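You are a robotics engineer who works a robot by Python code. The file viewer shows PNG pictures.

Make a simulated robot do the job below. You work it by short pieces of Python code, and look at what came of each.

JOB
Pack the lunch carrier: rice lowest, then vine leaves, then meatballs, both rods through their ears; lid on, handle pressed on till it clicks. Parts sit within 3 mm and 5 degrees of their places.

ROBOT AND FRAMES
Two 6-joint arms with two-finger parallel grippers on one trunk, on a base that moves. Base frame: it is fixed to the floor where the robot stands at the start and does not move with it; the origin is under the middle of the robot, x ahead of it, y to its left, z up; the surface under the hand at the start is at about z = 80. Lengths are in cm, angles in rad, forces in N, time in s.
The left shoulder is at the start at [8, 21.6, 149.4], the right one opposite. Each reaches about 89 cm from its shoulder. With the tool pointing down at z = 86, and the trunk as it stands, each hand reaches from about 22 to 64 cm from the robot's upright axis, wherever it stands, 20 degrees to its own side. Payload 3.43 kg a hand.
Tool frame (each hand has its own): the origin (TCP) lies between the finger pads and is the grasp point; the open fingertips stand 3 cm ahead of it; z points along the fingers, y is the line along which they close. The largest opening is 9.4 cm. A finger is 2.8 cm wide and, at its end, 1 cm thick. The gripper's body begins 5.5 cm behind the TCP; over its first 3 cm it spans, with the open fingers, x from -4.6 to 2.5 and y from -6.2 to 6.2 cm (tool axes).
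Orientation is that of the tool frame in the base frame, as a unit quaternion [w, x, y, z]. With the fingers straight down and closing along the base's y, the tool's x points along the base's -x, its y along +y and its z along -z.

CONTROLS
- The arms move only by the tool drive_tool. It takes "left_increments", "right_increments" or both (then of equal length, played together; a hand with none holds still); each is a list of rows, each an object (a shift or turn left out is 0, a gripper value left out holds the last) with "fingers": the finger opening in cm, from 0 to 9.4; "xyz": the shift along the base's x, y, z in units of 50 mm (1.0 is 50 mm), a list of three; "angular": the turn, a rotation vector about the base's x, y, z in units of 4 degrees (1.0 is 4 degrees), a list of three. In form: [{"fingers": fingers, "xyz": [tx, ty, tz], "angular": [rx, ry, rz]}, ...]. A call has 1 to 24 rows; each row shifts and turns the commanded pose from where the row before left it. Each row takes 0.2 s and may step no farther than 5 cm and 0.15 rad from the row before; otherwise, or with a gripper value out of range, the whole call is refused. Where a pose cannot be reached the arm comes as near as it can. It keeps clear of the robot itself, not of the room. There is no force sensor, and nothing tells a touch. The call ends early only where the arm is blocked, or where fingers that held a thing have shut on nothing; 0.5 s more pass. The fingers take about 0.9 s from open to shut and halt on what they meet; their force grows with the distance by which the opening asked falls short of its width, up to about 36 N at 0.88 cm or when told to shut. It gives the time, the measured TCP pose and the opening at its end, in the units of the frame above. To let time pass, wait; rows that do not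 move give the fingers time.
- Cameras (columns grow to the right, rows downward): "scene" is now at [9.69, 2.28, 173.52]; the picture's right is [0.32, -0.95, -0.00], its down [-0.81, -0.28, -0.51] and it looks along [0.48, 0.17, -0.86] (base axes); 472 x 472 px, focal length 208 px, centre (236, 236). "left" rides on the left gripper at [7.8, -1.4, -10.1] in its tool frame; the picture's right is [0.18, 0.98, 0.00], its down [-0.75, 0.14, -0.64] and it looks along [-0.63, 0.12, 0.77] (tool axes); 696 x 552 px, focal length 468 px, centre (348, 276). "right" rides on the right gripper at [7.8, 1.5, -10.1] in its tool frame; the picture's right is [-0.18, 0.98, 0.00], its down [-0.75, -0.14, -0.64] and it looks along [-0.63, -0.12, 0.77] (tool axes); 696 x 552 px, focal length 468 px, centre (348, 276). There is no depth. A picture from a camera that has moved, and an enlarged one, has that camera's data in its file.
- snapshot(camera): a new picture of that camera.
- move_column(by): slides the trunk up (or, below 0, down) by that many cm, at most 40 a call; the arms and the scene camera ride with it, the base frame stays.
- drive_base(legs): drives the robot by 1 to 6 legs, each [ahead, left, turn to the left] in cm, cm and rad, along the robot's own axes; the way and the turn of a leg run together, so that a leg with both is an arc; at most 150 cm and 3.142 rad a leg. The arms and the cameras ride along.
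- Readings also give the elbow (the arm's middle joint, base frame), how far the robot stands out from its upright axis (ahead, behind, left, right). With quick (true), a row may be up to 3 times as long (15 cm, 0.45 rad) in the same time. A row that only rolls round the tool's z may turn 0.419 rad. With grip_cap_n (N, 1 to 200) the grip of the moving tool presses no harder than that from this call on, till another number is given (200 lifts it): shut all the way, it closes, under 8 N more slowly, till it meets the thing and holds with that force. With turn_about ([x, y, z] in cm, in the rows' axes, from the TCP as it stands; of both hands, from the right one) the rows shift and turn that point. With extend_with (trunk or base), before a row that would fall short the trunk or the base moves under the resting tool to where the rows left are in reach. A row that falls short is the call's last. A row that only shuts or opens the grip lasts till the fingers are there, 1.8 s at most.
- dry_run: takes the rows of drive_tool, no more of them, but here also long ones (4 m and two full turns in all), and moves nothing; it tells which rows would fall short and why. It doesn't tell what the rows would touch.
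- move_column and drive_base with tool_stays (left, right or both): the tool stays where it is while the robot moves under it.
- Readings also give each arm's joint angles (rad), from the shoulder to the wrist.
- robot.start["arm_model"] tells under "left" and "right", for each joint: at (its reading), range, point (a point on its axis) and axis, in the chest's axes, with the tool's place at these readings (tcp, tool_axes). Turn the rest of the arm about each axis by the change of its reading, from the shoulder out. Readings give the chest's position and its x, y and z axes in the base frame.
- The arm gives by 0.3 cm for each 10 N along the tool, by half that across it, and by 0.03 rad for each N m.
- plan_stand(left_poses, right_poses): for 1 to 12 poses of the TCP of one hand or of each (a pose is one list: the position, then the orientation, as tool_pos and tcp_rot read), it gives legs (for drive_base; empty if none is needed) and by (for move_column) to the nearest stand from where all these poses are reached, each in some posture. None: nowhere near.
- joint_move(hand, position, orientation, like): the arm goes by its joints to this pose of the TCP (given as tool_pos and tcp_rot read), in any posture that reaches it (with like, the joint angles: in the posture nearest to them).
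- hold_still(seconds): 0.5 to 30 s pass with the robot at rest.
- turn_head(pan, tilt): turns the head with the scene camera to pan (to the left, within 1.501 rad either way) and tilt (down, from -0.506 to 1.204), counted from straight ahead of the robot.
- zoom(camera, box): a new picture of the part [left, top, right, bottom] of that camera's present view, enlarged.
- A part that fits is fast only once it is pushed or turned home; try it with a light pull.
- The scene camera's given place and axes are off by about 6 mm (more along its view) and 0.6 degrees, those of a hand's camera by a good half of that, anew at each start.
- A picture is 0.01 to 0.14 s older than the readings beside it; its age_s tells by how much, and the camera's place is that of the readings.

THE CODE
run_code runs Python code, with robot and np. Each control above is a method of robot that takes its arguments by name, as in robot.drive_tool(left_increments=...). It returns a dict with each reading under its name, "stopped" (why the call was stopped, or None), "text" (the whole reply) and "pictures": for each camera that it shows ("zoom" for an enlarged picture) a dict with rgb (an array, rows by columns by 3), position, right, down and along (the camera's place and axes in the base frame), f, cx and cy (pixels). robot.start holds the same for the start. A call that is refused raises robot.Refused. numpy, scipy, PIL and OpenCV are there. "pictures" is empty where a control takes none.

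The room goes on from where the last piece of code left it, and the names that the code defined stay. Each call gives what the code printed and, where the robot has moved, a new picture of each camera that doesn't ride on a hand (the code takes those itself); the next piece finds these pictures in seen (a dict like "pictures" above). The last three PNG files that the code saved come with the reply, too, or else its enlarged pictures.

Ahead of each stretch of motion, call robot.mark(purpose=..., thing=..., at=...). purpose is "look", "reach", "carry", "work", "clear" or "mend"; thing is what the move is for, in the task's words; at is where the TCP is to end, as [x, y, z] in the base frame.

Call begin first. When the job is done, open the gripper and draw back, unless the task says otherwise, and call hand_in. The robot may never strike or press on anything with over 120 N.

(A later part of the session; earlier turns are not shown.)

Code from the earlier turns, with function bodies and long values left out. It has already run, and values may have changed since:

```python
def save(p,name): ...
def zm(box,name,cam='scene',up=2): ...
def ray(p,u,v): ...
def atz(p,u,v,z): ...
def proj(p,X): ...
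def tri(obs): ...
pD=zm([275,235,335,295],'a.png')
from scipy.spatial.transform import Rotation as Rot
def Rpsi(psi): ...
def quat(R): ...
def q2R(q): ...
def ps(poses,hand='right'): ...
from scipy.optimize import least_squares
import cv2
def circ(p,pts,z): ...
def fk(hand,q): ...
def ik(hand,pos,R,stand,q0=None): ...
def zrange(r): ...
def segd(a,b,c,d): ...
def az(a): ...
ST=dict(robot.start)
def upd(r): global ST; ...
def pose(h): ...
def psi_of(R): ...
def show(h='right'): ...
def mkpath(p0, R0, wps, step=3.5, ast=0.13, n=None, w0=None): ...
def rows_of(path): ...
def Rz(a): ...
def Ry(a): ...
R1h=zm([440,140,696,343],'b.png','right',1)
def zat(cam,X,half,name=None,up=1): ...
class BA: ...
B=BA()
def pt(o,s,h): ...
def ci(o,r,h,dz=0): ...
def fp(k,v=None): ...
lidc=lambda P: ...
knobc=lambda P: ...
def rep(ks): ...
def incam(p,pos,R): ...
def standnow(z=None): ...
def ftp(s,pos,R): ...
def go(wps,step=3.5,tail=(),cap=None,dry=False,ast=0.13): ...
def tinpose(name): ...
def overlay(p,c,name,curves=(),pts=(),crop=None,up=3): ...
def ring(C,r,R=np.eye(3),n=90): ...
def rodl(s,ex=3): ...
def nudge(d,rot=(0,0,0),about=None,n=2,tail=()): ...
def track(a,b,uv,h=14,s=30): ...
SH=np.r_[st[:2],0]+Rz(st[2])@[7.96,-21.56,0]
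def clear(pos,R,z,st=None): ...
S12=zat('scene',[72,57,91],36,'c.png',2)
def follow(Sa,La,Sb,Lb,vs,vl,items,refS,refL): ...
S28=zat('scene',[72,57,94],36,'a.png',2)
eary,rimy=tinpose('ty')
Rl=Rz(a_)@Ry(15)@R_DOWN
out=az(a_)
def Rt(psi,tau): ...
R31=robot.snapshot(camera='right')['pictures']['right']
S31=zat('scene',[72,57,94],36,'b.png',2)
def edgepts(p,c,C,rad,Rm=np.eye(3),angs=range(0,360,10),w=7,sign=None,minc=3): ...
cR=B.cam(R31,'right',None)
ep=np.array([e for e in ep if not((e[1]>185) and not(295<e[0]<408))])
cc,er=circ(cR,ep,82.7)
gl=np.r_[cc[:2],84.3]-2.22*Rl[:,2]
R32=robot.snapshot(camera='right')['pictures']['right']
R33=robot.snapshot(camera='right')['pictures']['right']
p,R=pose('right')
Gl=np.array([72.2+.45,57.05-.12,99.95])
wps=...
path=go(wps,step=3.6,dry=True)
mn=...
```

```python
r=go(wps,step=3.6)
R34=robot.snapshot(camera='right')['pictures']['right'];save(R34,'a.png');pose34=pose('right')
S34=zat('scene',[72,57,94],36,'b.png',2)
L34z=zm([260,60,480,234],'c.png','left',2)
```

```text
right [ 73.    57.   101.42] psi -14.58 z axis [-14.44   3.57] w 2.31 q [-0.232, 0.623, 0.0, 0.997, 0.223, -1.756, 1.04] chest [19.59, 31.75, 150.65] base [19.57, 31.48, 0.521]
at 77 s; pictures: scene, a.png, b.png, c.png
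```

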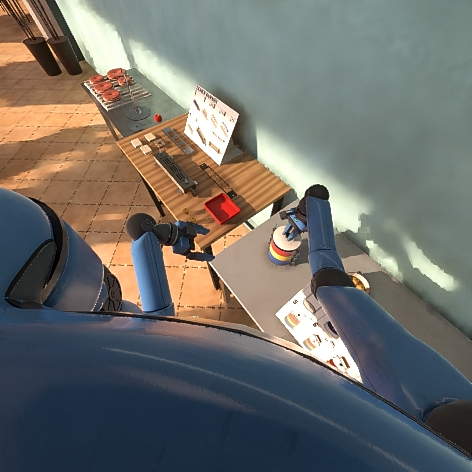

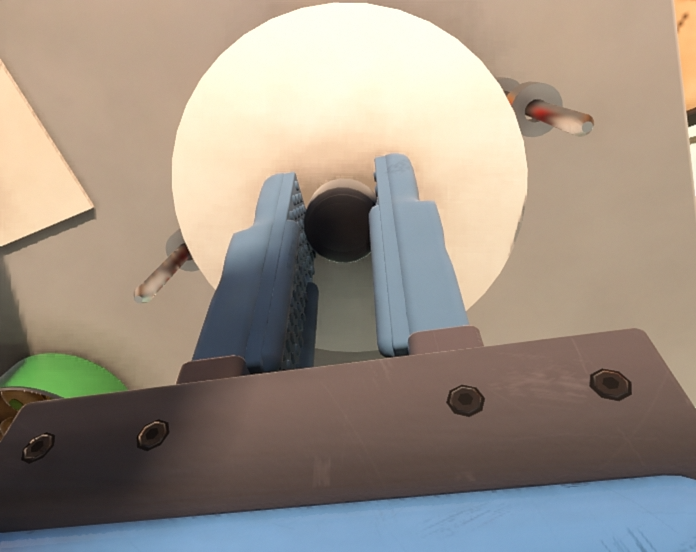

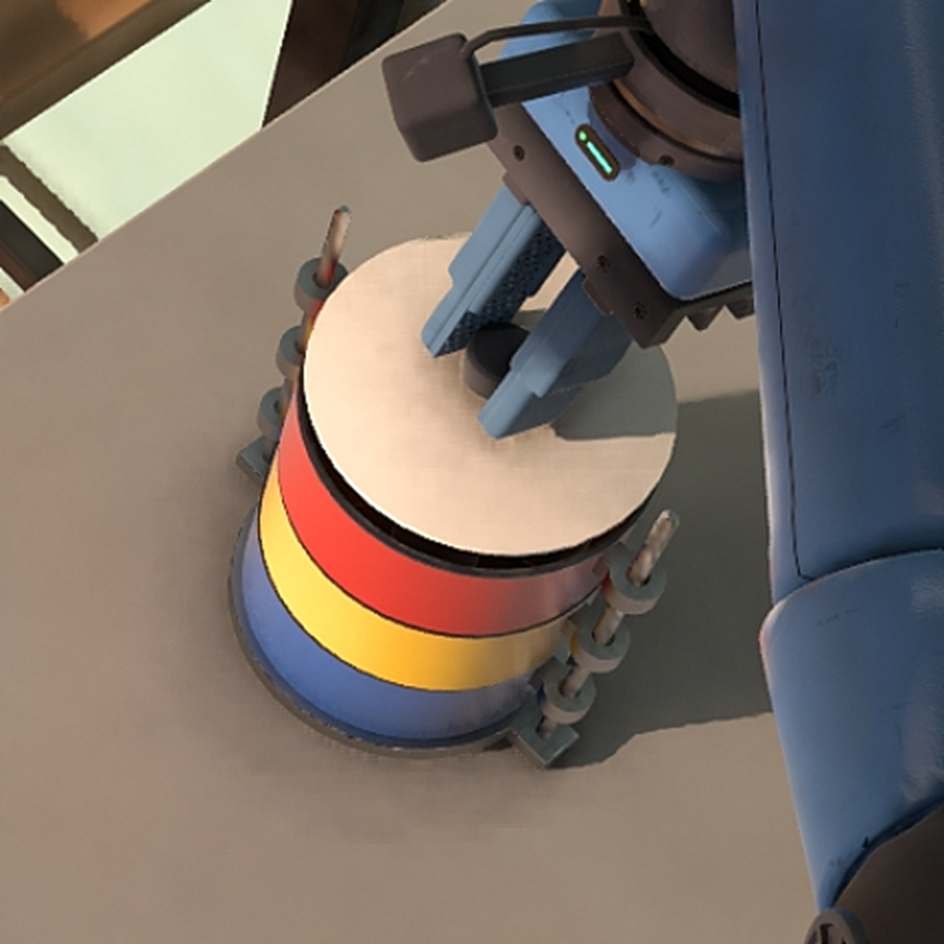

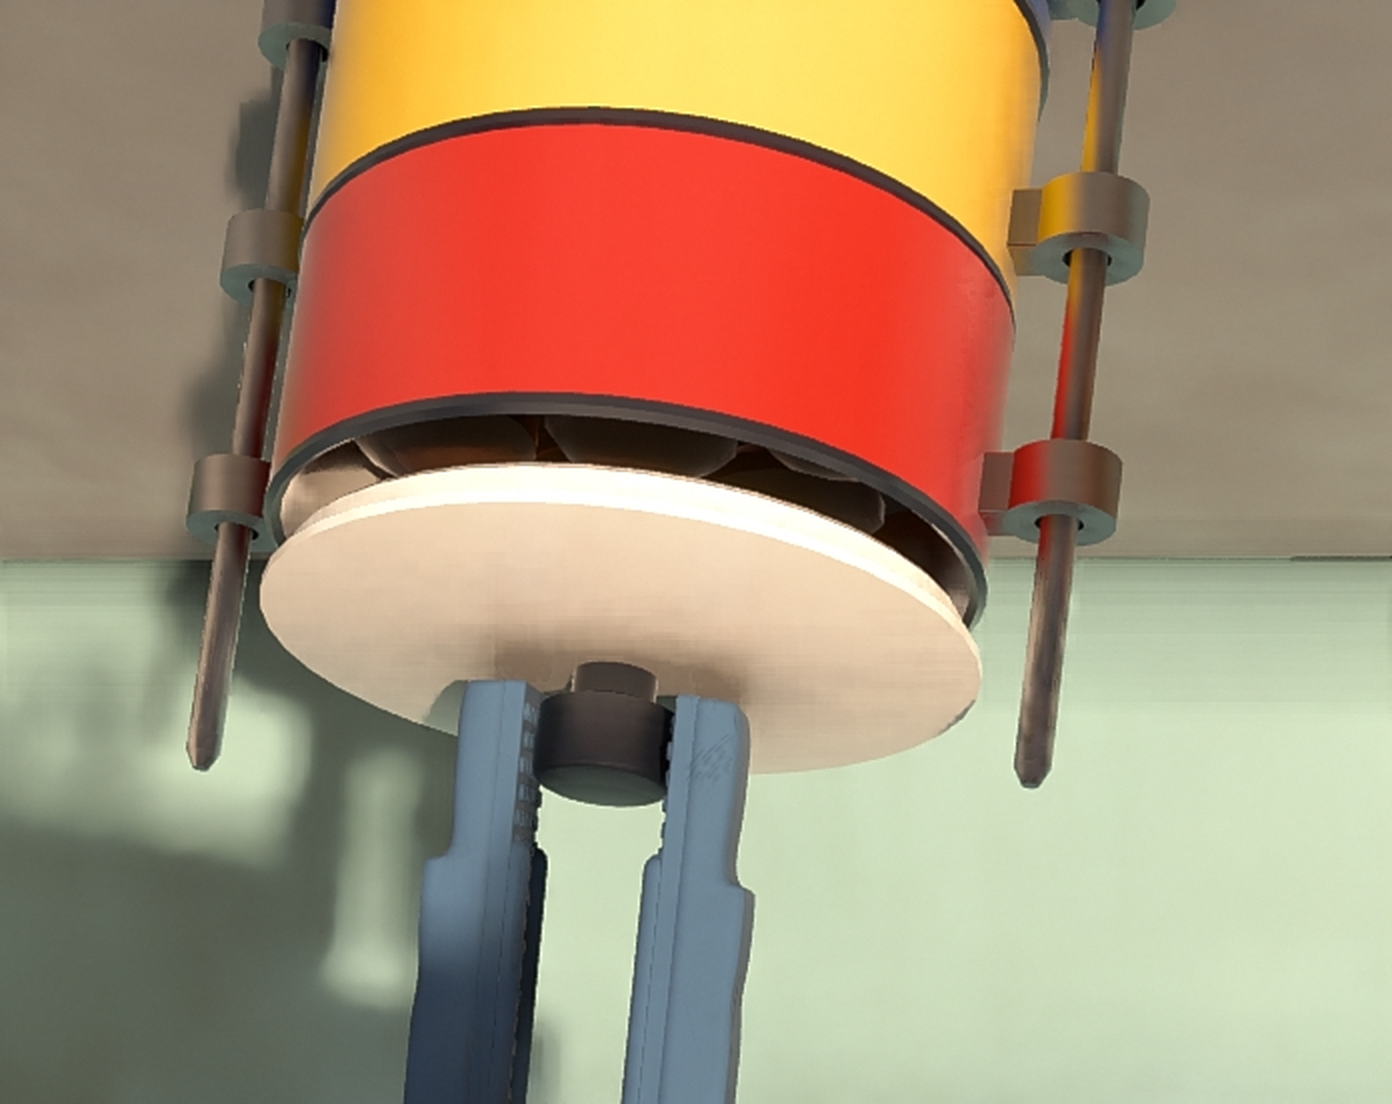

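```python
print(track(S31,S34,(136,44),h=16),track(S31,S34,(275,374),h=10),track(S28,S34,(275,374),h=10))
B.add('tr',[72.2,57.05,95.4,87.7,0,0],[5,5,5,1,.1,.1]);earr,rimr=tinpose('tr')
B.add('l34',[72.4,57.05,97.7,0,0],[5,5,5,2,2])
def lidp(k): return lambda P:(P[k][:3],P['Ro'][0],Rot.from_rotvec(np.radians([P[k][3],P[k][4],0])).as_matrix())
tt=track(S12,S34,(136,44),h=16,s=70);sh=tt[:2]*2
d31=track(S31,S34,(275,374),h=10)[:2]*2
B.ob(S34,'scene','S34',[('p',pt('frame',1,'hr'),np.array((357,169))+sh),('p',pt('frame',-1,'hr'),np.array((685,475))+sh),('p',pt('frame',-1,'hf'),np.array((560,690))+sh),
   ('c',rimr,np.array([(460,258),(298,395),(666,437),(505,577)])+d31),('c',lidp('l34'),[(303,368),(515,556),(678,412),(420,238),(360,494),(630,515),(340,282)])],2)
B.ob(L34z,'left','L34',[('p',pt('frame',1,'hr'),(1031,785)),('p',pt('frame',-1,'hr'),(201,768)),('p',earr(1),(1059,522)),('p',earr(-1),(235,528)),('p',eary(1),(1087,258)),('p',eary(-1),(270,286)),
   ('c',rimr,[(269,510),(987,590)]),('c',lidp('l34'),[(260,600),(982,675),(790,773),(400,716),(560,503),(800,545)])],2)
cR=B.cam(R34,'right',None);ep=edgepts(R34,cR,*lidp('l34')(B.P),sign=-1,w=12);ep=np.array([e for e in ep if e[1]<235 and not(e[0]>480 and e[1]>70 and e[1]<145)]);print(len(ep))
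B.ob(R34,'right','R34',[('c',lidp('l34'),ep),('p',pt('frame',1,'hr'),(587,127)),('p',pt('frame',-1,'hr'),(140,296)),('p',earr(1),(536,110))])
B.solve();rep(['tr','l34','frame','H','he'])
overlay(S34,B.cam(S34,'scene','S34'),'a.png',[ring(*rimr(B.P)),ring(*lidp('l34')(B.P))],crop=(120,90,360,320),up=4)
overlay(L34z,B.cam(L34z,'left','L34'),'b.png',[ring(*rimr(B.P)),ring(*lidp('l34')(B.P))],crop=(80,150,580,420),up=3)
```

```text
[-0.15 -0.32  1.  ] [0.04 0.02 0.96] [-0.04 -0.05  0.98]
13
cost 89.1 n 705 [('L0', 1.7), ('S2', 1.3), ('R2', 3.8), ('L0', 1.8), ('R2', 2.1), ('S0', 0.9), ('L2', 1.7), ('S2', 1.0), ('S2', 0.4), ('S2', 0.5), ('S0', 0.8), ('S0', 0.8), ('S0', 0.3), ('R1', 0.6), ('R1', 0.1), ('L1', 0.2), ('R2tool', 0.7), ('L2', 0.7), ('L7', 1.5), ('S7', 1.1), ('R7', 1.3), ('R12', 2.7), ('L17', 1.0), ('S17', 0.6), ('S12', 0.6), ('R17', 1.7), ('L25', 0.6), ('S25', 0.7), ('L28', 0.8), ('L25', 1.1), ('S25', 1.4), ('S28', 0.6), ('R31', 0.6), ('S34', 0.8), ('L34', 1.5), ('R34', 2.1)]
tr [72.213, 56.987, 95.391, 87.659, -0.005, 0.001] +- [0.07 0.06 0.1  0.33 0.09 0.1 ]
l34 [72.349, 57.028, 97.565, -0.119, 0.241] +- [0.06 0.06 0.1  0.42 0.34]
frame [72.159, 57.015, 87.625] +- [0.06 0.06 0.12]
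H [4.524] +- [0.07]
he [3.811] +- [0.07]
at 77 s; pictures: a.png, b.png
```

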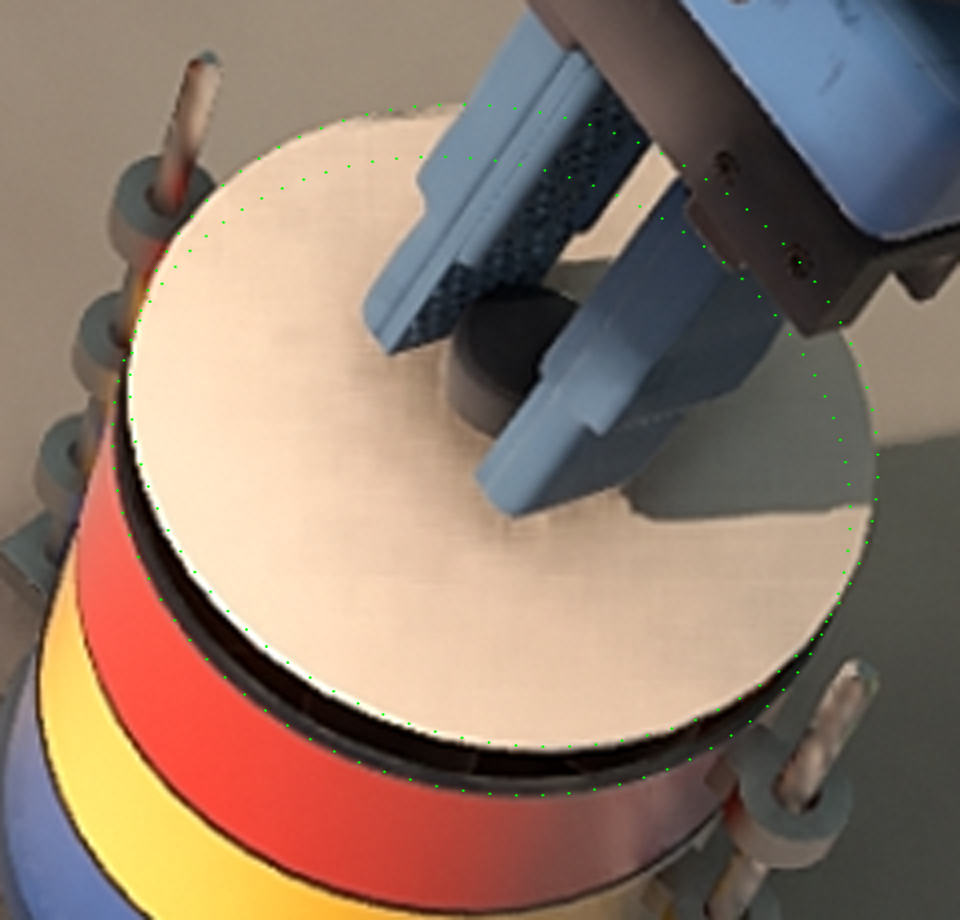

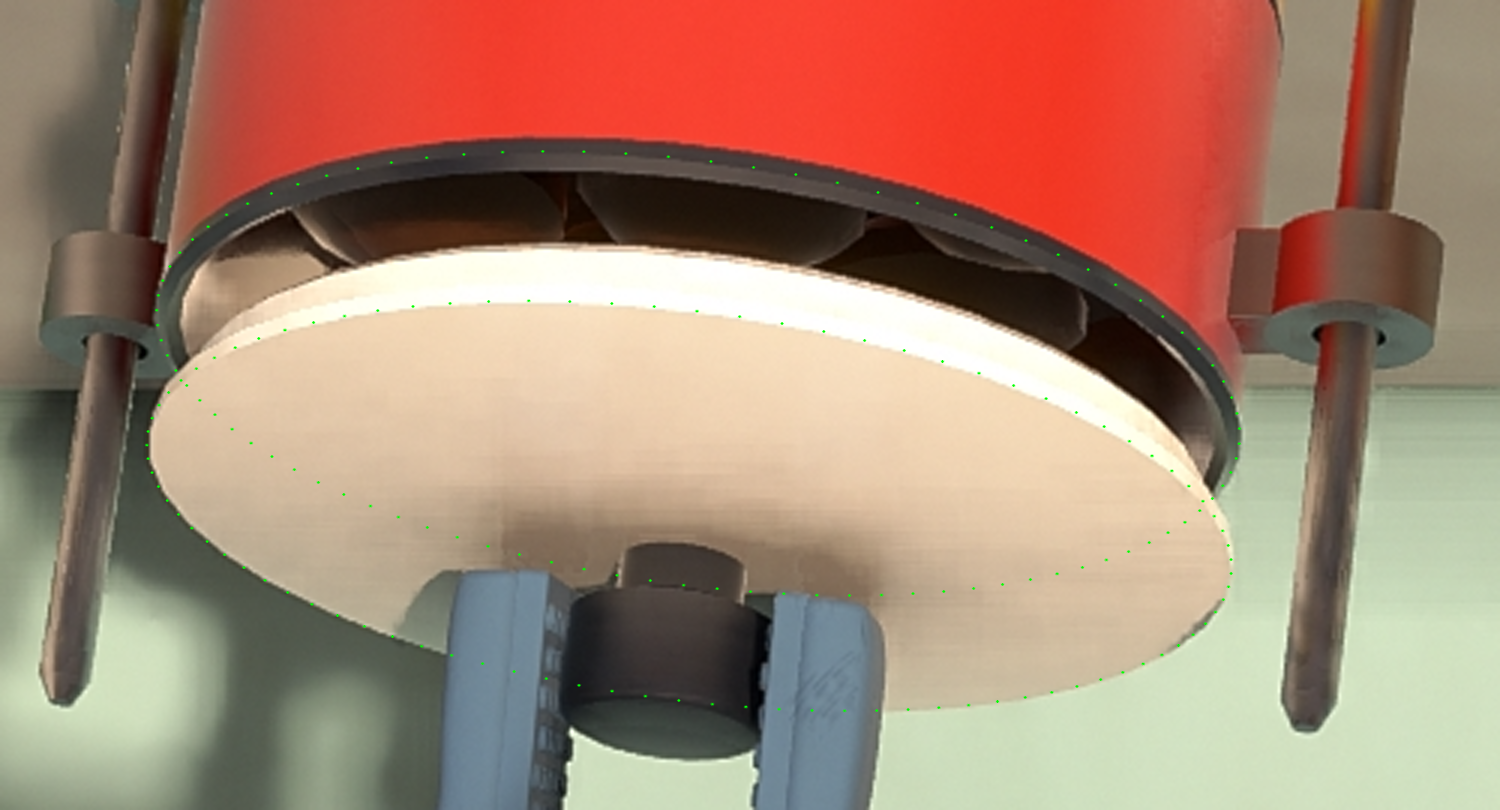

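```python
nudge([-.13,-.04,-.55],n=2)
R35=robot.snapshot(camera='right')['pictures']['right']
S35=zat('scene',[72,57,94],36,'b.png',2)
L35z=zm([260,60,480,234],'c.png','left',1)
def lidnow(Sb,Lb,Rb):
    cS=B.cam(S34,'scene','S34');cL=B.cam(L34z,'left','L34');cR=B.cam(R34,'right','R34')
    X0=B.P['l34'][:3]+[0,0,1.5]
    dS=track(S34,Sb,(240,190),h=26)[:2]-track(S34,Sb,(275,374),h=10)[:2]
    dL=track(L34z,Lb,(300,400),h=60,s=50)[:2]-track(L34z,Lb,(548,112),h=26)[:2]
    dR=[track(R34,Rb,uv,h=9)[:2] for uv in((585,125),(142,294))]
    tips=[pt('frame',s_,'hr')(B.P) for s_ in(1,-1)]
    f=lambda d:np.r_[proj(cS,X0+d)-proj(cS,X0)-dS,proj(cL,X0+d)-proj(cL,X0)-dL,np.concatenate([proj(cR,t-d)-proj(cR,t)-x for t,x in zip(tips,dR)])*.5]
    s=least_squares(f,np.zeros(3));print('moved',s.x,s.fun,'lid-rim',B.P['l34'][:3]+s.x-rimr(B.P)[0]);return B.P['l34'][:3]+s.x-rimr(B.P)[0]
off=lidnow(S35,L35z,R35)
```

```text
right [ 72.65  56.91 100.77] psi -14.58 z axis [-14.44   3.57] w 2.31 q [-0.234, 0.618, 0.0, 0.988, 0.223, -1.744, 1.04] chest [19.59, 31.74, 150.65] base [19.57, 31.48, 0.521]
moved [-0.19 -0.05 -0.48] [ 0.02  0.05  0.06  0.07  0.09  0.04 -0.05  0.03] lid-rim [-0.06 -0.    0.98]
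at 78 s; pictures: scene, b.png, c.png
```

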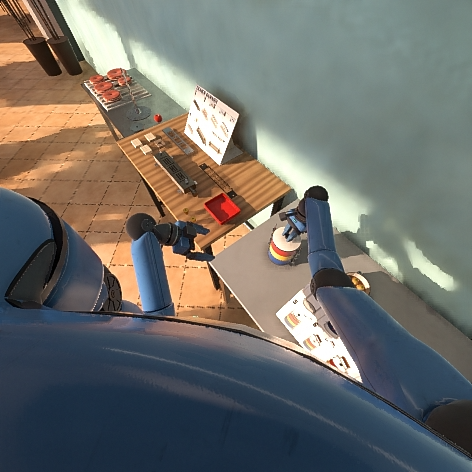

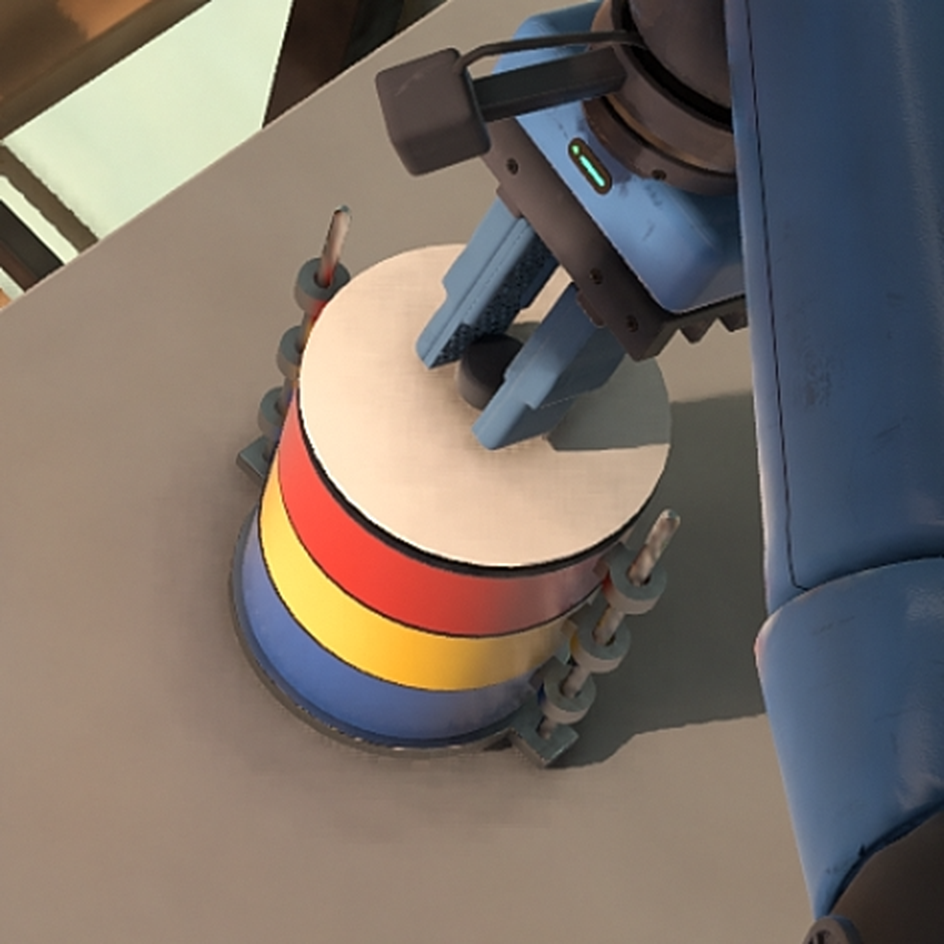

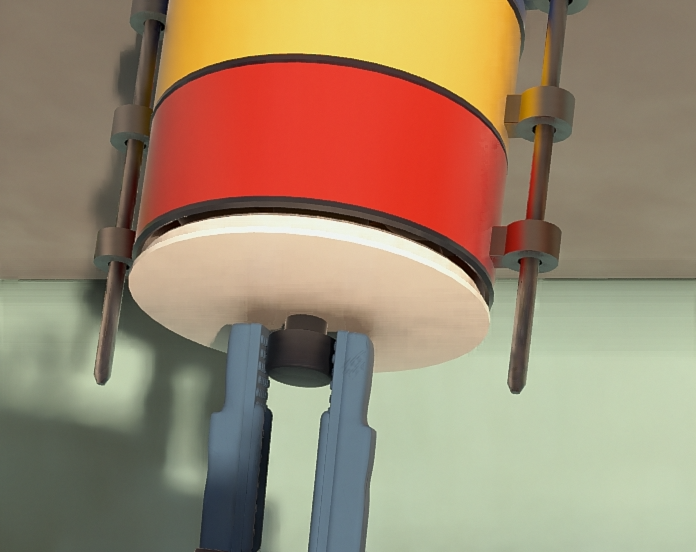

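```python
rows=[{'xyz':[.06/5,0,-.2/5]},{'xyz':[0,0,-.3/5]},{'xyz':[0,0,-.25/5]},{'xyz':[0,0,-.2/5]}]
r=upd(robot.drive_tool(right_increments=rows));show()
R36=robot.snapshot(camera='right')['pictures']['right']
S36=zat('scene',[72,57,94],36,'b.png',2)
L36z=zm([260,60,480,234],'c.png','left',2)
off=lidnow(S36,L36z,R36)
```

```text
right [ 72.7   57.05 100.28] psi -14.56 z axis [-14.33   3.44] w 2.31 q [-0.234, 0.625, 0.0, 0.955, 0.222, -1.717, 1.033] chest [19.69, 31.69, 150.83] base [19.57, 31.48, 0.521]
moved [-0.18 -0.02 -1.17] [-0.04  0.09 -0.13 -0.06 -0.22 -0.11 -0.02  0.02] lid-rim [-0.04  0.03  0.29]
at 79 s; pictures: scene, b.png, c.png
```

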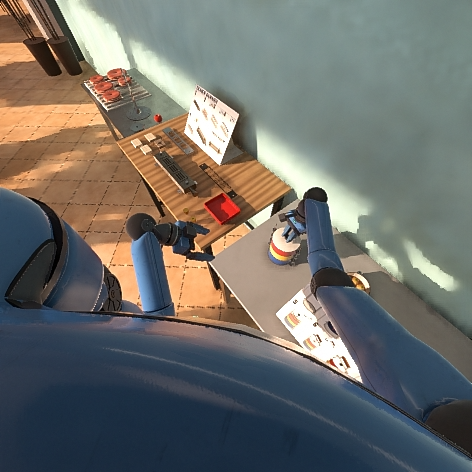

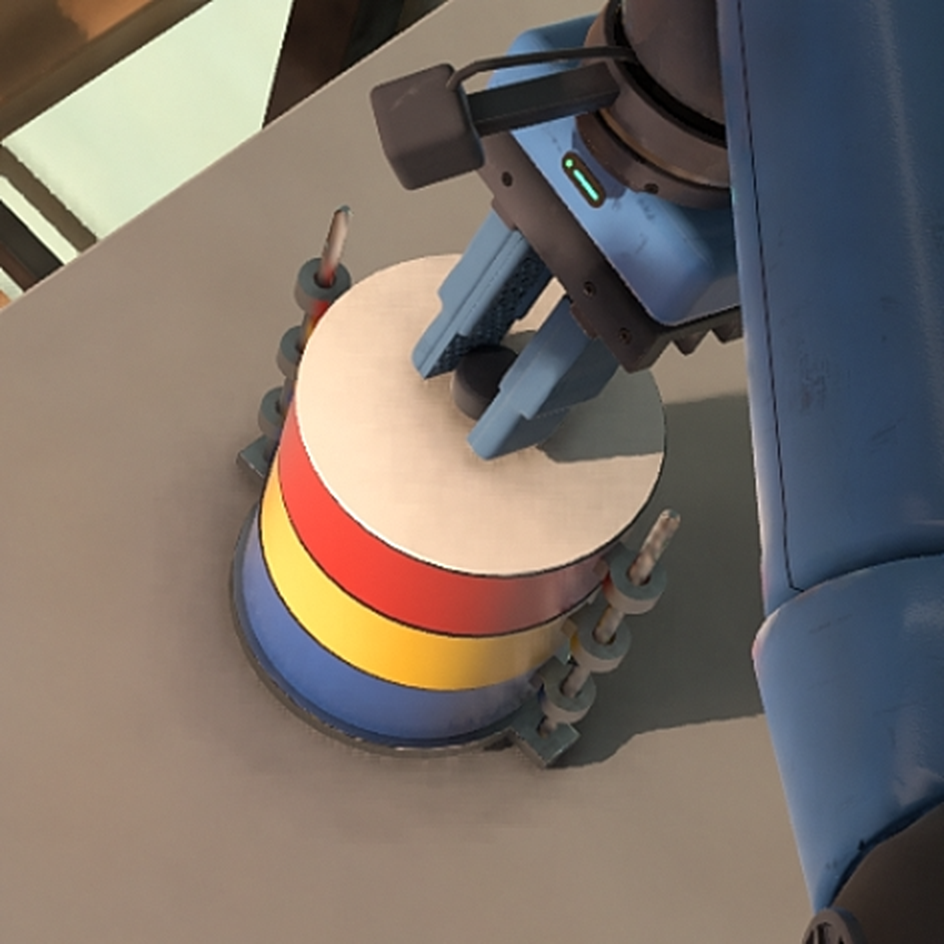

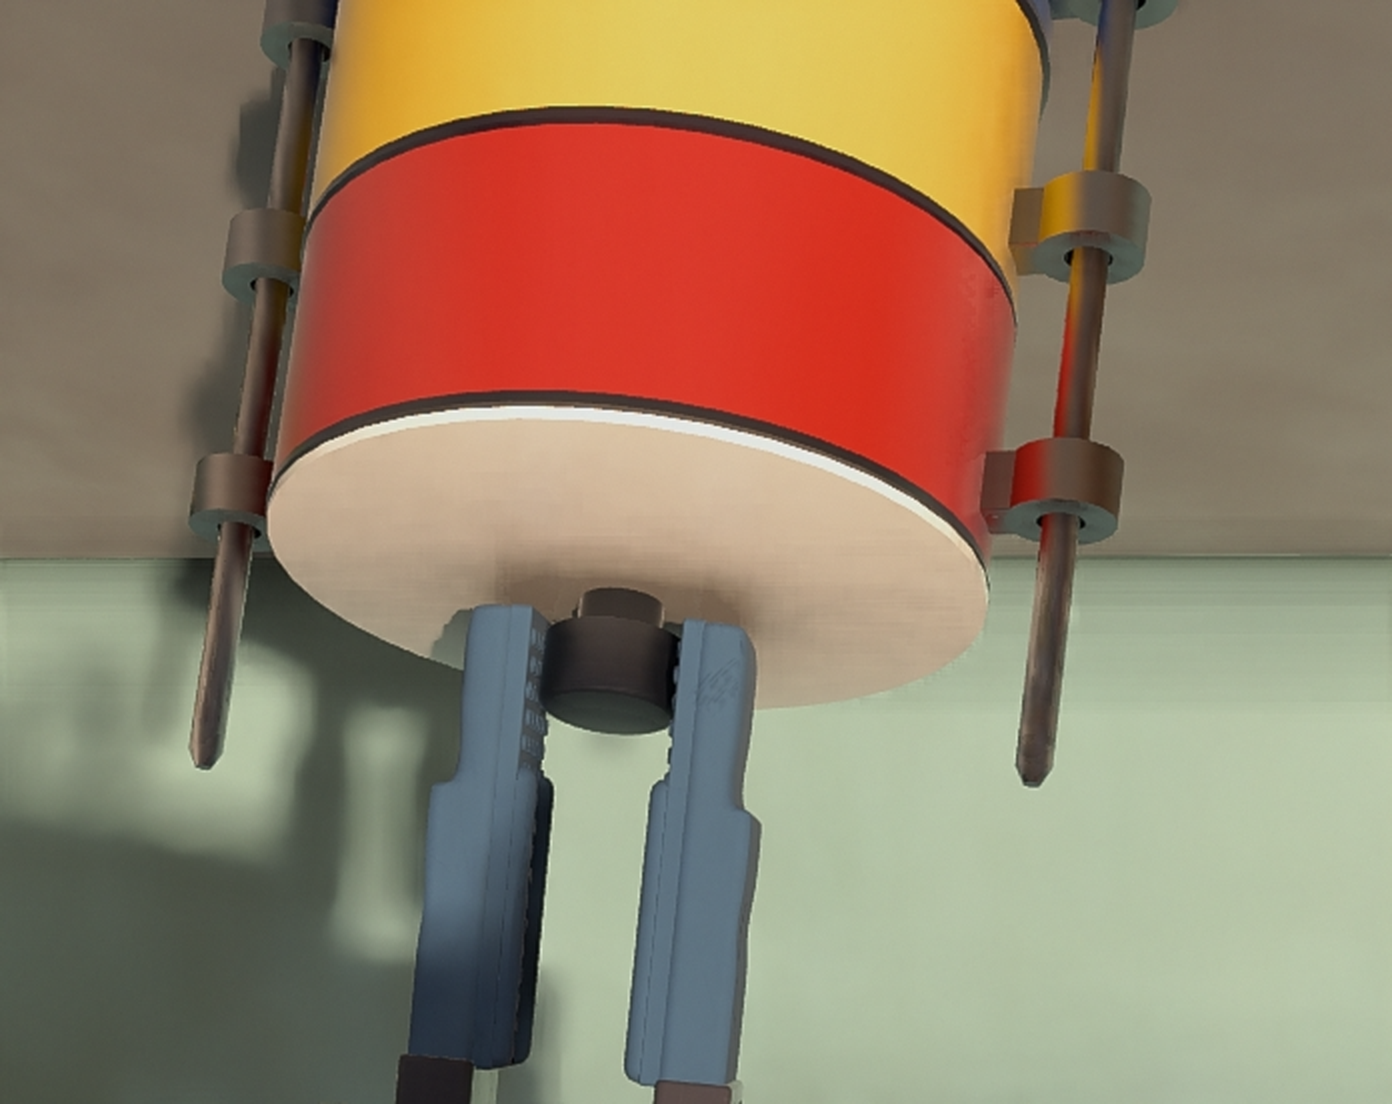

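```python
robot.mark(purpose='work',thing='lid',at=pose('right')[0].tolist())
r=upd(robot.drive_tool(right_increments=[{'xyz':[0,0,-.35/5]}]));show()
robot.mark(purpose='clear',thing='lid',at=[74,56.5,104.5])
r=upd(robot.drive_tool(right_increments=[{'xyz':[0,0,.5/5]},{'fingers':4.2}],grip_cap_n=200));show()
L37z=zm([260,60,480,234],'c.png','left',1)
print(track(L36z,L37z,(280,205),h=14),track(L36z,L37z,(305,330),h=25),track(L36z,L37z,(548,112),h=26))
rep(['h1','h2'])
hc=(B.P['h1']+B.P['h2'])/2;hd=B.P['h2']-B.P['h1'];hpsi=np.degrees(np.arctan2(hd[1],hd[0]));print(hc,hpsi)
p,R=pose('right')
wps=[(p+[1.2,-.3,4.2],R,4.2),(SH+53*az(30)+[0,0,105],Rt(-11,9),4.4),(SH+52*az(0)+[0,0,104],Rt(-7,3),4.6),(SH+51*az(-30)+[0,0,103.5],Rt(-3,0),4.6),(SH+46*az(-48)+[0,0,102],Rt(0,0),4.6),(np.r_[hc[:2],95.5],Rpsi(hpsi),4.6)]
path=go(wps,step=4.3,dry=True)
def cardd(X):
    a=B.P['cBR'];u=B.P['cTR']-a;v=B.P['cTL']-B.P['cTR'];s=np.clip((X-a)@u/(u@u),0,1);t=np.clip((X-a)@v/(v@v),0,1);return np.linalg.norm(X-a-s*u-t*v)
def handd(p_,R_): return round(min(cardd(p_+R_@np.array(o))-r_ for o,r_ in(([0,0,-20.5],4.5),([0,0,-13],4),([2.5,5,-7],0),([-4.6,5,-7],0),([2.5,-5,-7],0),([-4.6,-5,-7],0),([8.5,1.5,-11],3),([0,3.3,3],0))),1)
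for p_,R_,_ in path[::2]+path[-1:]: print(p_,clear(p_,R_,150.65),handd(p_,R_))
print(clear(np.r_[hc[:2],89],Rpsi(hpsi),150.65),handd(np.r_[hc[:2],89],Rpsi(hpsi)))
```

```text
right [ 72.69  57.03 100.28] psi -14.57 z axis [-14.32   3.55] w 2.31 q [-0.234, 0.628, 0.0, 0.944, 0.222, -1.712, 1.031] chest [19.4, 31.61, 150.71] base [19.57, 31.48, 0.521]
right [ 72.59  56.87 100.11] psi -14.58 z axis [-14.44   3.57] w 4.2 q [-0.234, 0.618, 0.0, 0.965, 0.223, -1.721, 1.033] chest [19.48, 31.71, 150.57] base [19.57, 31.49, 0.521]
[-0.12  0.99  1.  ] [-1.32  1.06  0.87] [-1.02  0.91  0.99]
h1 [51.259, -13.351, 88.78] +- [0.11 0.11 0.22]
h2 [60.586, -12.967, 88.766] +- [0.16 0.12 0.24]
[ 55.92 -13.16  88.77] 2.3571607712892293
29 every row is in reach
[ 72.59  56.87 100.11] err 0.00 q4 0.96 q6 -1.72 q7 1.03 forearm 11.8 elbow 17.7 15.3
[ 73.74  56.59 104.29] err 0.00 q4 1.06 q6 -1.84 q7 1.04 forearm 13.0 elbow 17.8 15.8
[ 78.19  52.07 104.84] err 0.00 q4 1.08 q6 -1.85 q7 0.91 forearm 12.7 elbow 17.0 15.1
[ 82.92  44.32 105.  ] err 0.00 q4 1.14 q6 -1.88 q7 0.72 forearm 11.8 elbow 15.7 14.2
[ 85.49  37.24 104.87] err 0.00 q4 1.21 q6 -1.89 q7 0.56 forearm 10.9 elbow 14.7 13.4
[ 87.65  29.66 104.54] err 0.00 q4 1.24 q6 -1.88 q7 0.39 forearm 10.2 elbow 14.1 14.9
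[ 89.03  21.93 104.17] err 0.00 q4 1.25 q6 -1.86 q7 0.23 forearm 9.9 elbow 13.7 16.0
[ 89.19  14.35 103.94] err 0.00 q4 1.27 q6 -1.84 q7 0.06 forearm 9.6 elbow 13.5 16.1
[ 87.76   6.35 103.82] err 0.00 q4 1.30 q6 -1.83 q7 -0.11 forearm 9.4 elbow 13.4 14.9
[ 85.14  -1.39 103.7 ] err 0.00 q4 1.33 q6 -1.83 q7 -0.29 forearm 9.4 elbow 13.7 12.6
[ 81.84  -7.84 103.53] err 0.00 q4 1.36 q6 -1.82 q7 -0.45 forearm 9.6 elbow 14.3 9.7
[ 76.59 -13.34 103.1 ] err 0.00 q4 1.41 q6 -1.83 q7 -0.63 forearm 9.8 elbow 15.5 8.2
[ 69.34 -16.96 102.22] err 0.00 q4 1.52 q6 -1.85 q7 -0.81 forearm 10.5 elbow 17.7 9.5
[ 62.8  -16.5  100.01] err 0.00 q4 1.64 q6 -1.83 q7 -0.94 forearm 11.6 elbow 20.7 8.1
[ 57.07 -13.98  96.33] err 0.00 q4 1.72 q6 -1.76 q7 -1.04 forearm 12.3 elbow 24.2 5.7
[ 55.92 -13.16  95.5 ] err 0.00 q4 1.74 q6 -1.74 q7 -1.06 forearm 12.4 elbow 24.9 4.7
err 0.00 q4 1.52 q6 -1.53 q7 -1.06 forearm 10.6 elbow 24.8 5.3
at 80 s; pictures: scene, c.png
```

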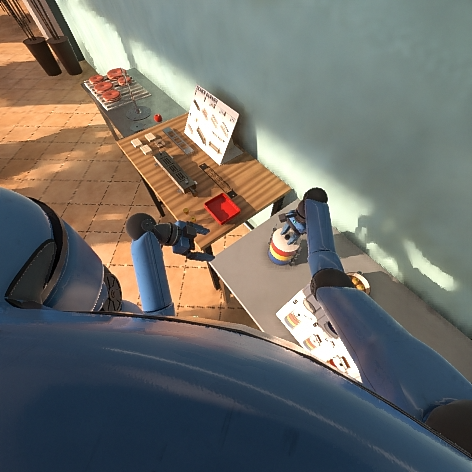

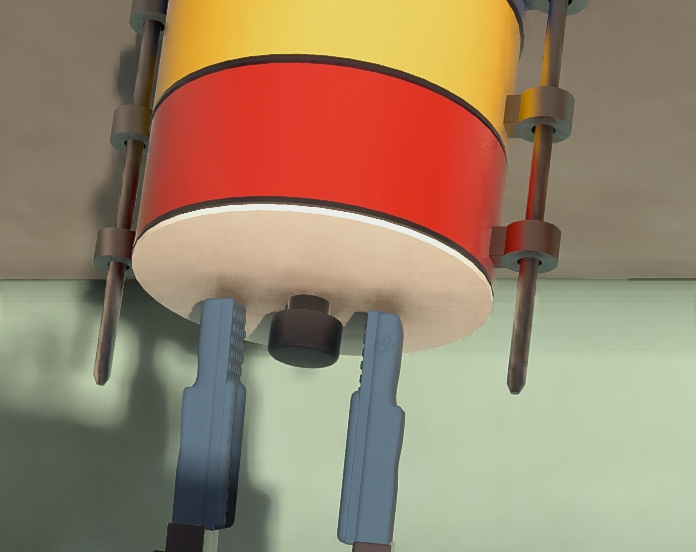

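```python
r=go(wps[:1],step=2.5)
robot.mark(purpose='reach',thing='handle',at=[hc[0],hc[1],88.8])
pth=mkpath(*pose('right'),wps[1:],step=4.8,w0=4.2);print(len(pth)-1)
r=go(wps[1:],step=4.8)
R38=robot.snapshot(camera='right')['pictures']['right'];save(R38,'a.png');pose38=pose('right')
R38z=zm([200,0,500,238],'b.png','right',2)
S38=zat('scene',[72,57,94],36,'c.png',2)
```

```text
right [ 73.78  56.65 104.46] psi -14.60 z axis [-14.29   3.78] w 4.2 q [-0.215, 0.639, 0.0, 1.061, 0.225, -1.836, 1.042] chest [19.48, 31.7, 150.59] base [19.57, 31.48, 0.521]
25
right [ 55.93 -13.12  95.43] psi 2.29 z axis [ 0.35 -0.22] w 4.52 q [1.548, -0.005, 0.0, 1.742, 0.003, -1.731, -1.059] chest [19.47, 31.69, 150.59] base [19.57, 31.49, 0.521]
at 87 s; pictures: scene, a.png, b.png, c.png
```

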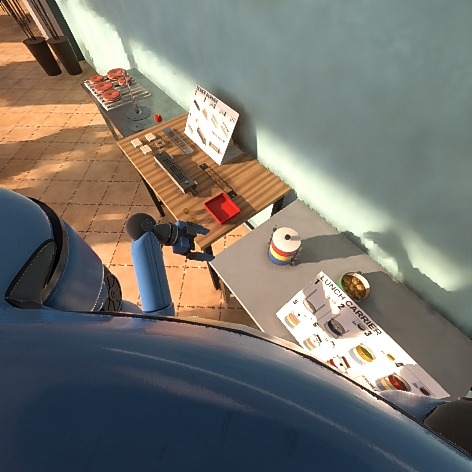

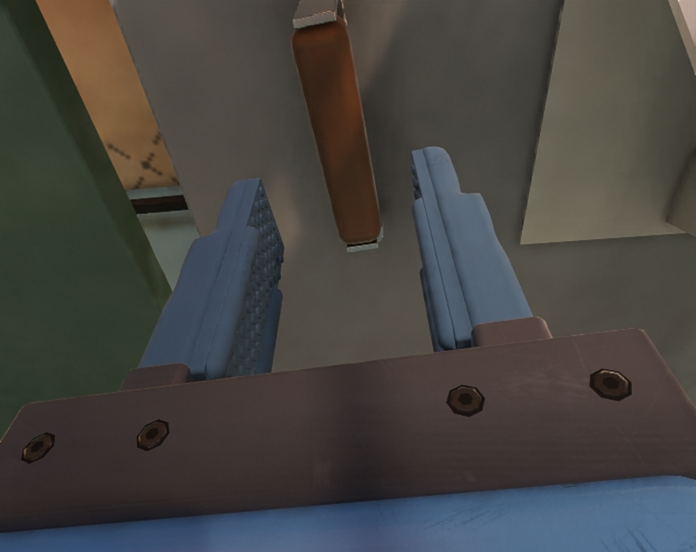

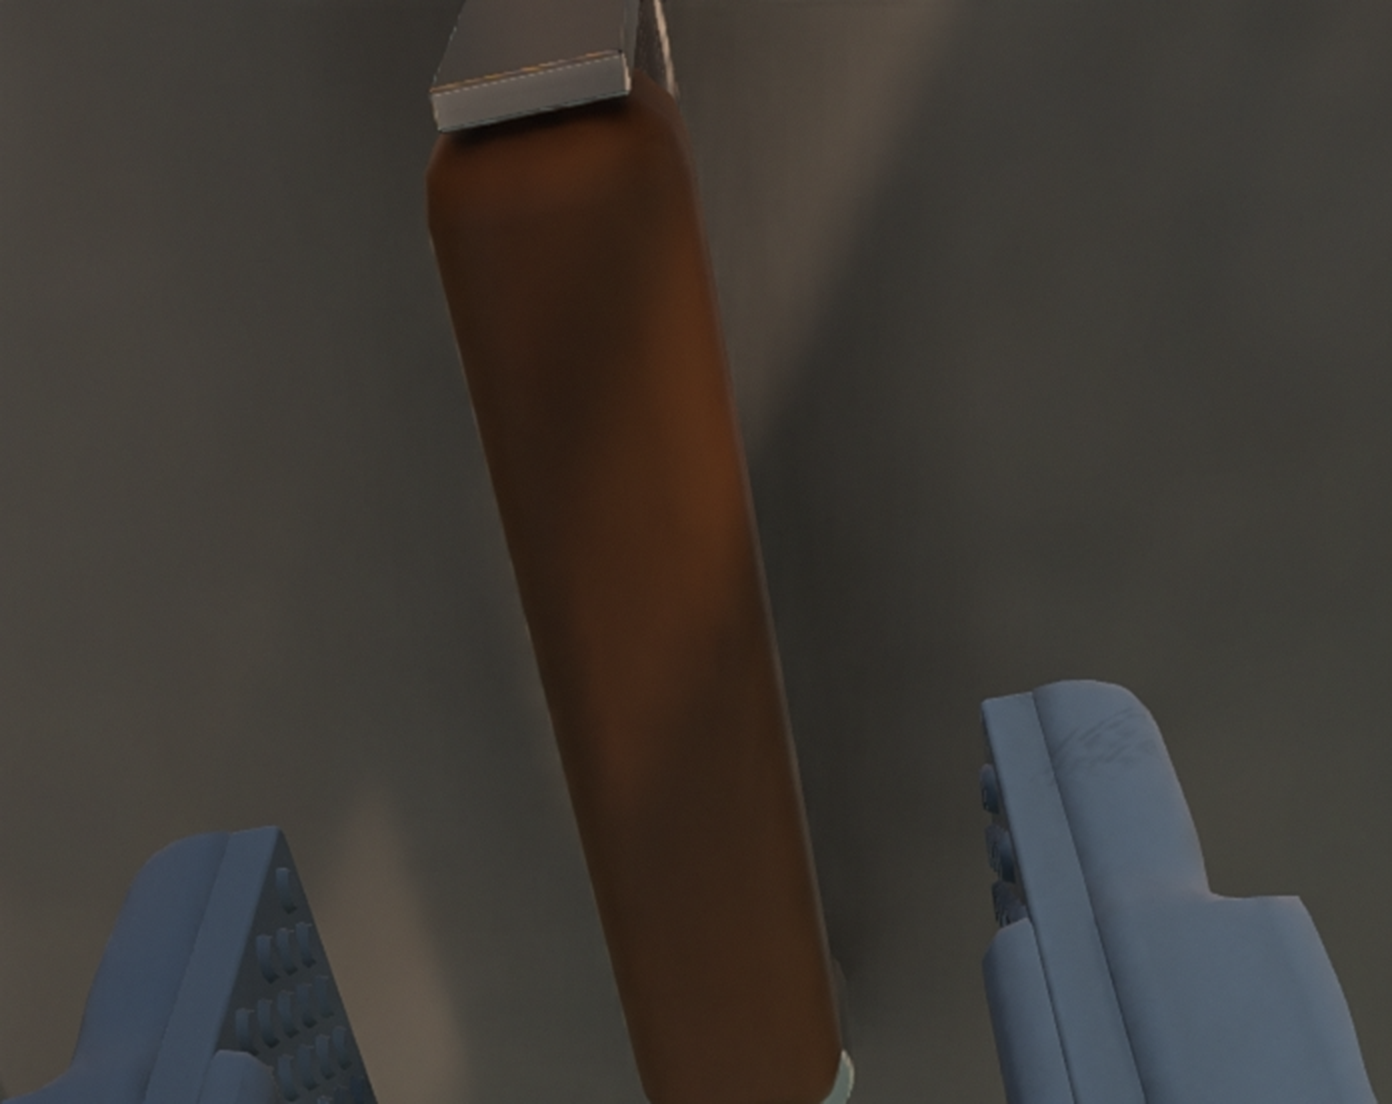

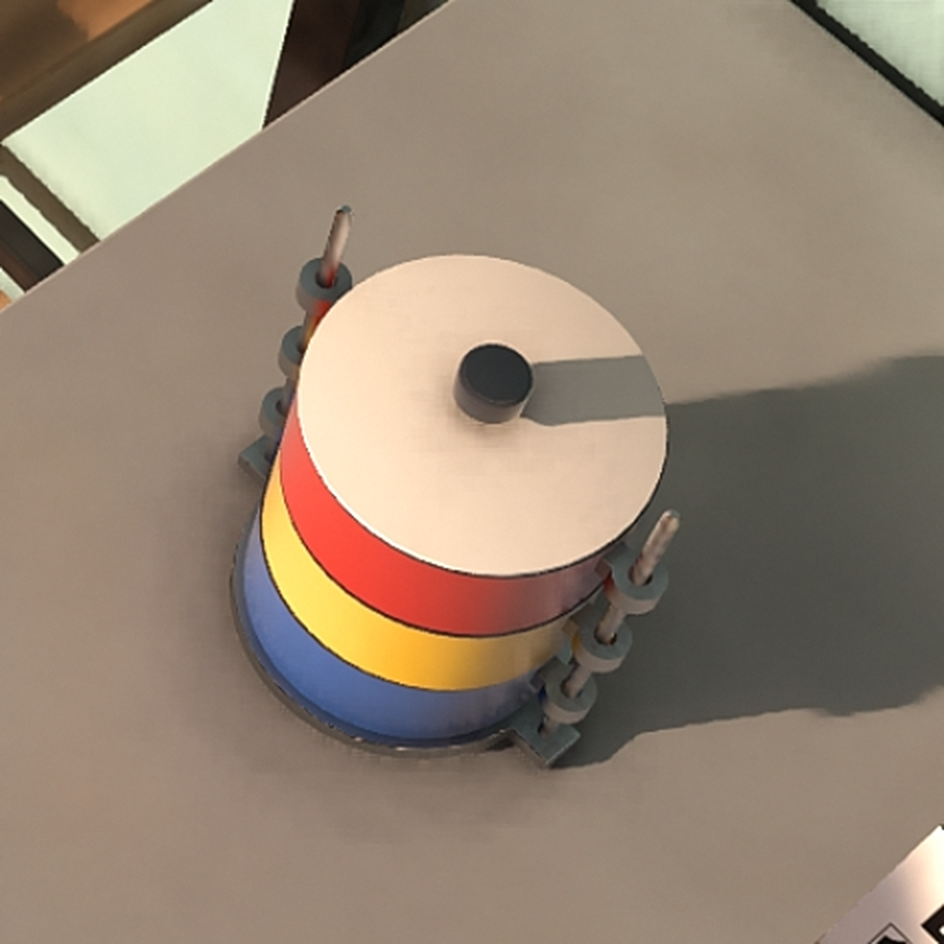

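```python
B.ob(R38z,'right','R38',[('p',fp('h1'),(532,91))],2);B.ob(R38,'right','R38',[('p',fp('h2'),(362,247))],sig=.6)
B.solve();rep(['h1','h2'])
hz=(B.P['h1'][2]+B.P['h2'][2])/2
a=atz(B.cam(R38z,'right',None),266,45.5,hz);b=atz(B.cam(R38,'right',None),362,247,hz)
hc=(a+b)/2;hpsi=np.degrees(np.arctan2(*(b-a)[1::-1]));print(hc,hpsi,np.linalg.norm(b-a))
cD=B.cam(pD,'scene','S0')
print('socket top',tri([(cD,339/2,623/2),(B.cam(R1h,'right','R1'),60,258)]))
gh=np.r_[hc[:2],hz-.35]
assert np.linalg.norm((gh-pose('right')[0])[:2])<.8
r=go([(gh+[0,0,3.5],Rpsi(hpsi),4.5),(gh,None,4.0)],step=2.2)
R39=robot.snapshot(camera='right')['pictures']['right'];pose39=pose('right')
overlay(R39,B.cam(R39,'right',None),'a.png',[],[a,b],crop=(120,0,580,380),up=2)
```

```text
cost 93.6 n 715 [('L0', 1.7), ('S2', 1.3), ('R2', 3.8), ('L0', 1.8), ('R2', 2.1), ('S0', 1.0), ('L2', 1.7), ('S2', 1.0), ('S2', 0.4), ('S2', 0.5), ('S0', 0.6), ('S0', 1.1), ('S0', 1.0), ('R1', 0.8), ('R1', 0.1), ('L1', 0.2), ('R2tool', 0.8), ('L2', 0.4), ('L7', 1.5), ('S7', 1.1), ('R7', 1.3), ('R12', 2.7), ('L17', 1.0), ('S17', 0.6), ('S12', 0.7), ('R17', 1.8), ('L25', 0.7), ('S25', 0.7), ('L28', 0.9), ('L25', 1.1), ('S25', 1.4), ('S28', 0.5), ('R31', 0.6), ('S34', 0.8), ('L34', 1.5), ('R34', 2.1), ('R38', 0.1), ('R38', 0.3)]
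h1 [51.389, -13.505, 88.675] +- [0.08 0.08 0.18]
h2 [60.807, -13.15, 88.617] +- [0.11 0.08 0.18]
[ 56.25 -13.52  88.65] 2.10419951072596 9.452366123429828
socket top (array([ 48.84, -13.69,  83.9 ]), [array([ 0.7, -0.4]), array([-1.6, -0.6])])
right [ 56.26 -13.7   88.26] psi 2.29 z axis [-0.46  0.11] w 4.0 q [1.543, 0.031, 0.0, 1.471, -0.005, -1.51, -1.054] chest [19.47, 31.67, 150.59] base [19.57, 31.48, 0.521]
at 89 s; pictures: scene, a.png
```

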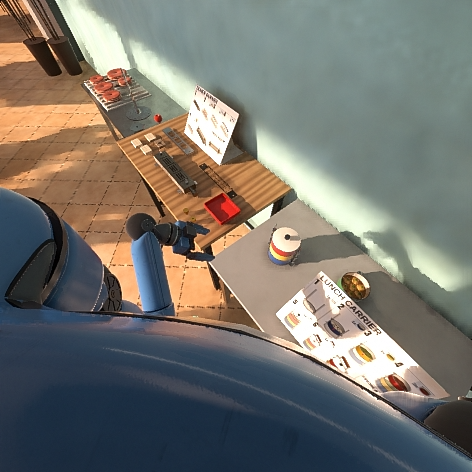

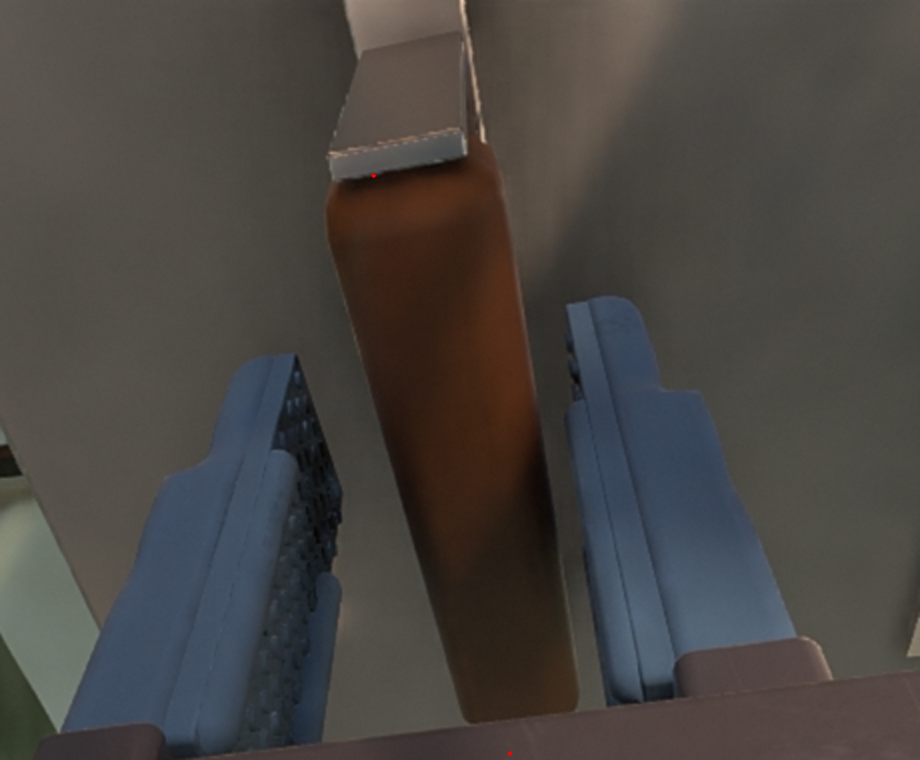

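```python
c38=B.cam(R38z,'right',None);c39=B.cam(R39,'right',None)
w38=np.linalg.norm(atz(c38,435/2,111/2,hz)-atz(c38,627/2,73/2,hz));w39=np.linalg.norm(atz(c39,120+331/2,167/2,hz)-atz(c39,120+464/2,142/2,hz));print(w38,w39)
p,R=pose('right');X=atz(c39,319,77,hz);xt=R.T@(X-p);print('near post in tool',xt)
print('cam in tool',incam(R39,p,R)['position'])
d=R@np.array([xt[0]-4.72,xt[1],0]);d[2]=0;print(d)
assert np.linalg.norm(d)<.7
r=upd(robot.drive_tool(right_increments=[{'xyz':(d/5).tolist(),'fingers':3.3},{'fingers':0}]));show()
R40=robot.snapshot(camera='right')['pictures']['right'];pose40=pose('right');save(R40,'a.png')
```

```text
1.3847393613679633 1.3603562773992
near post in tool [ 4.89  0.48 -0.35]
cam in tool [  7.71   1.5  -10.03]
[-0.19  0.47  0.  ]
right [ 56.06 -13.14  88.29] psi 2.29 z axis [-0.46  0.22] w 2.41 q [1.538, 0.017, 0.0, 1.491, -0.005, -1.513, -1.051] chest [19.46, 31.68, 150.59] base [19.57, 31.48, 0.521]
at 90 s; pictures: scene, a.png
```

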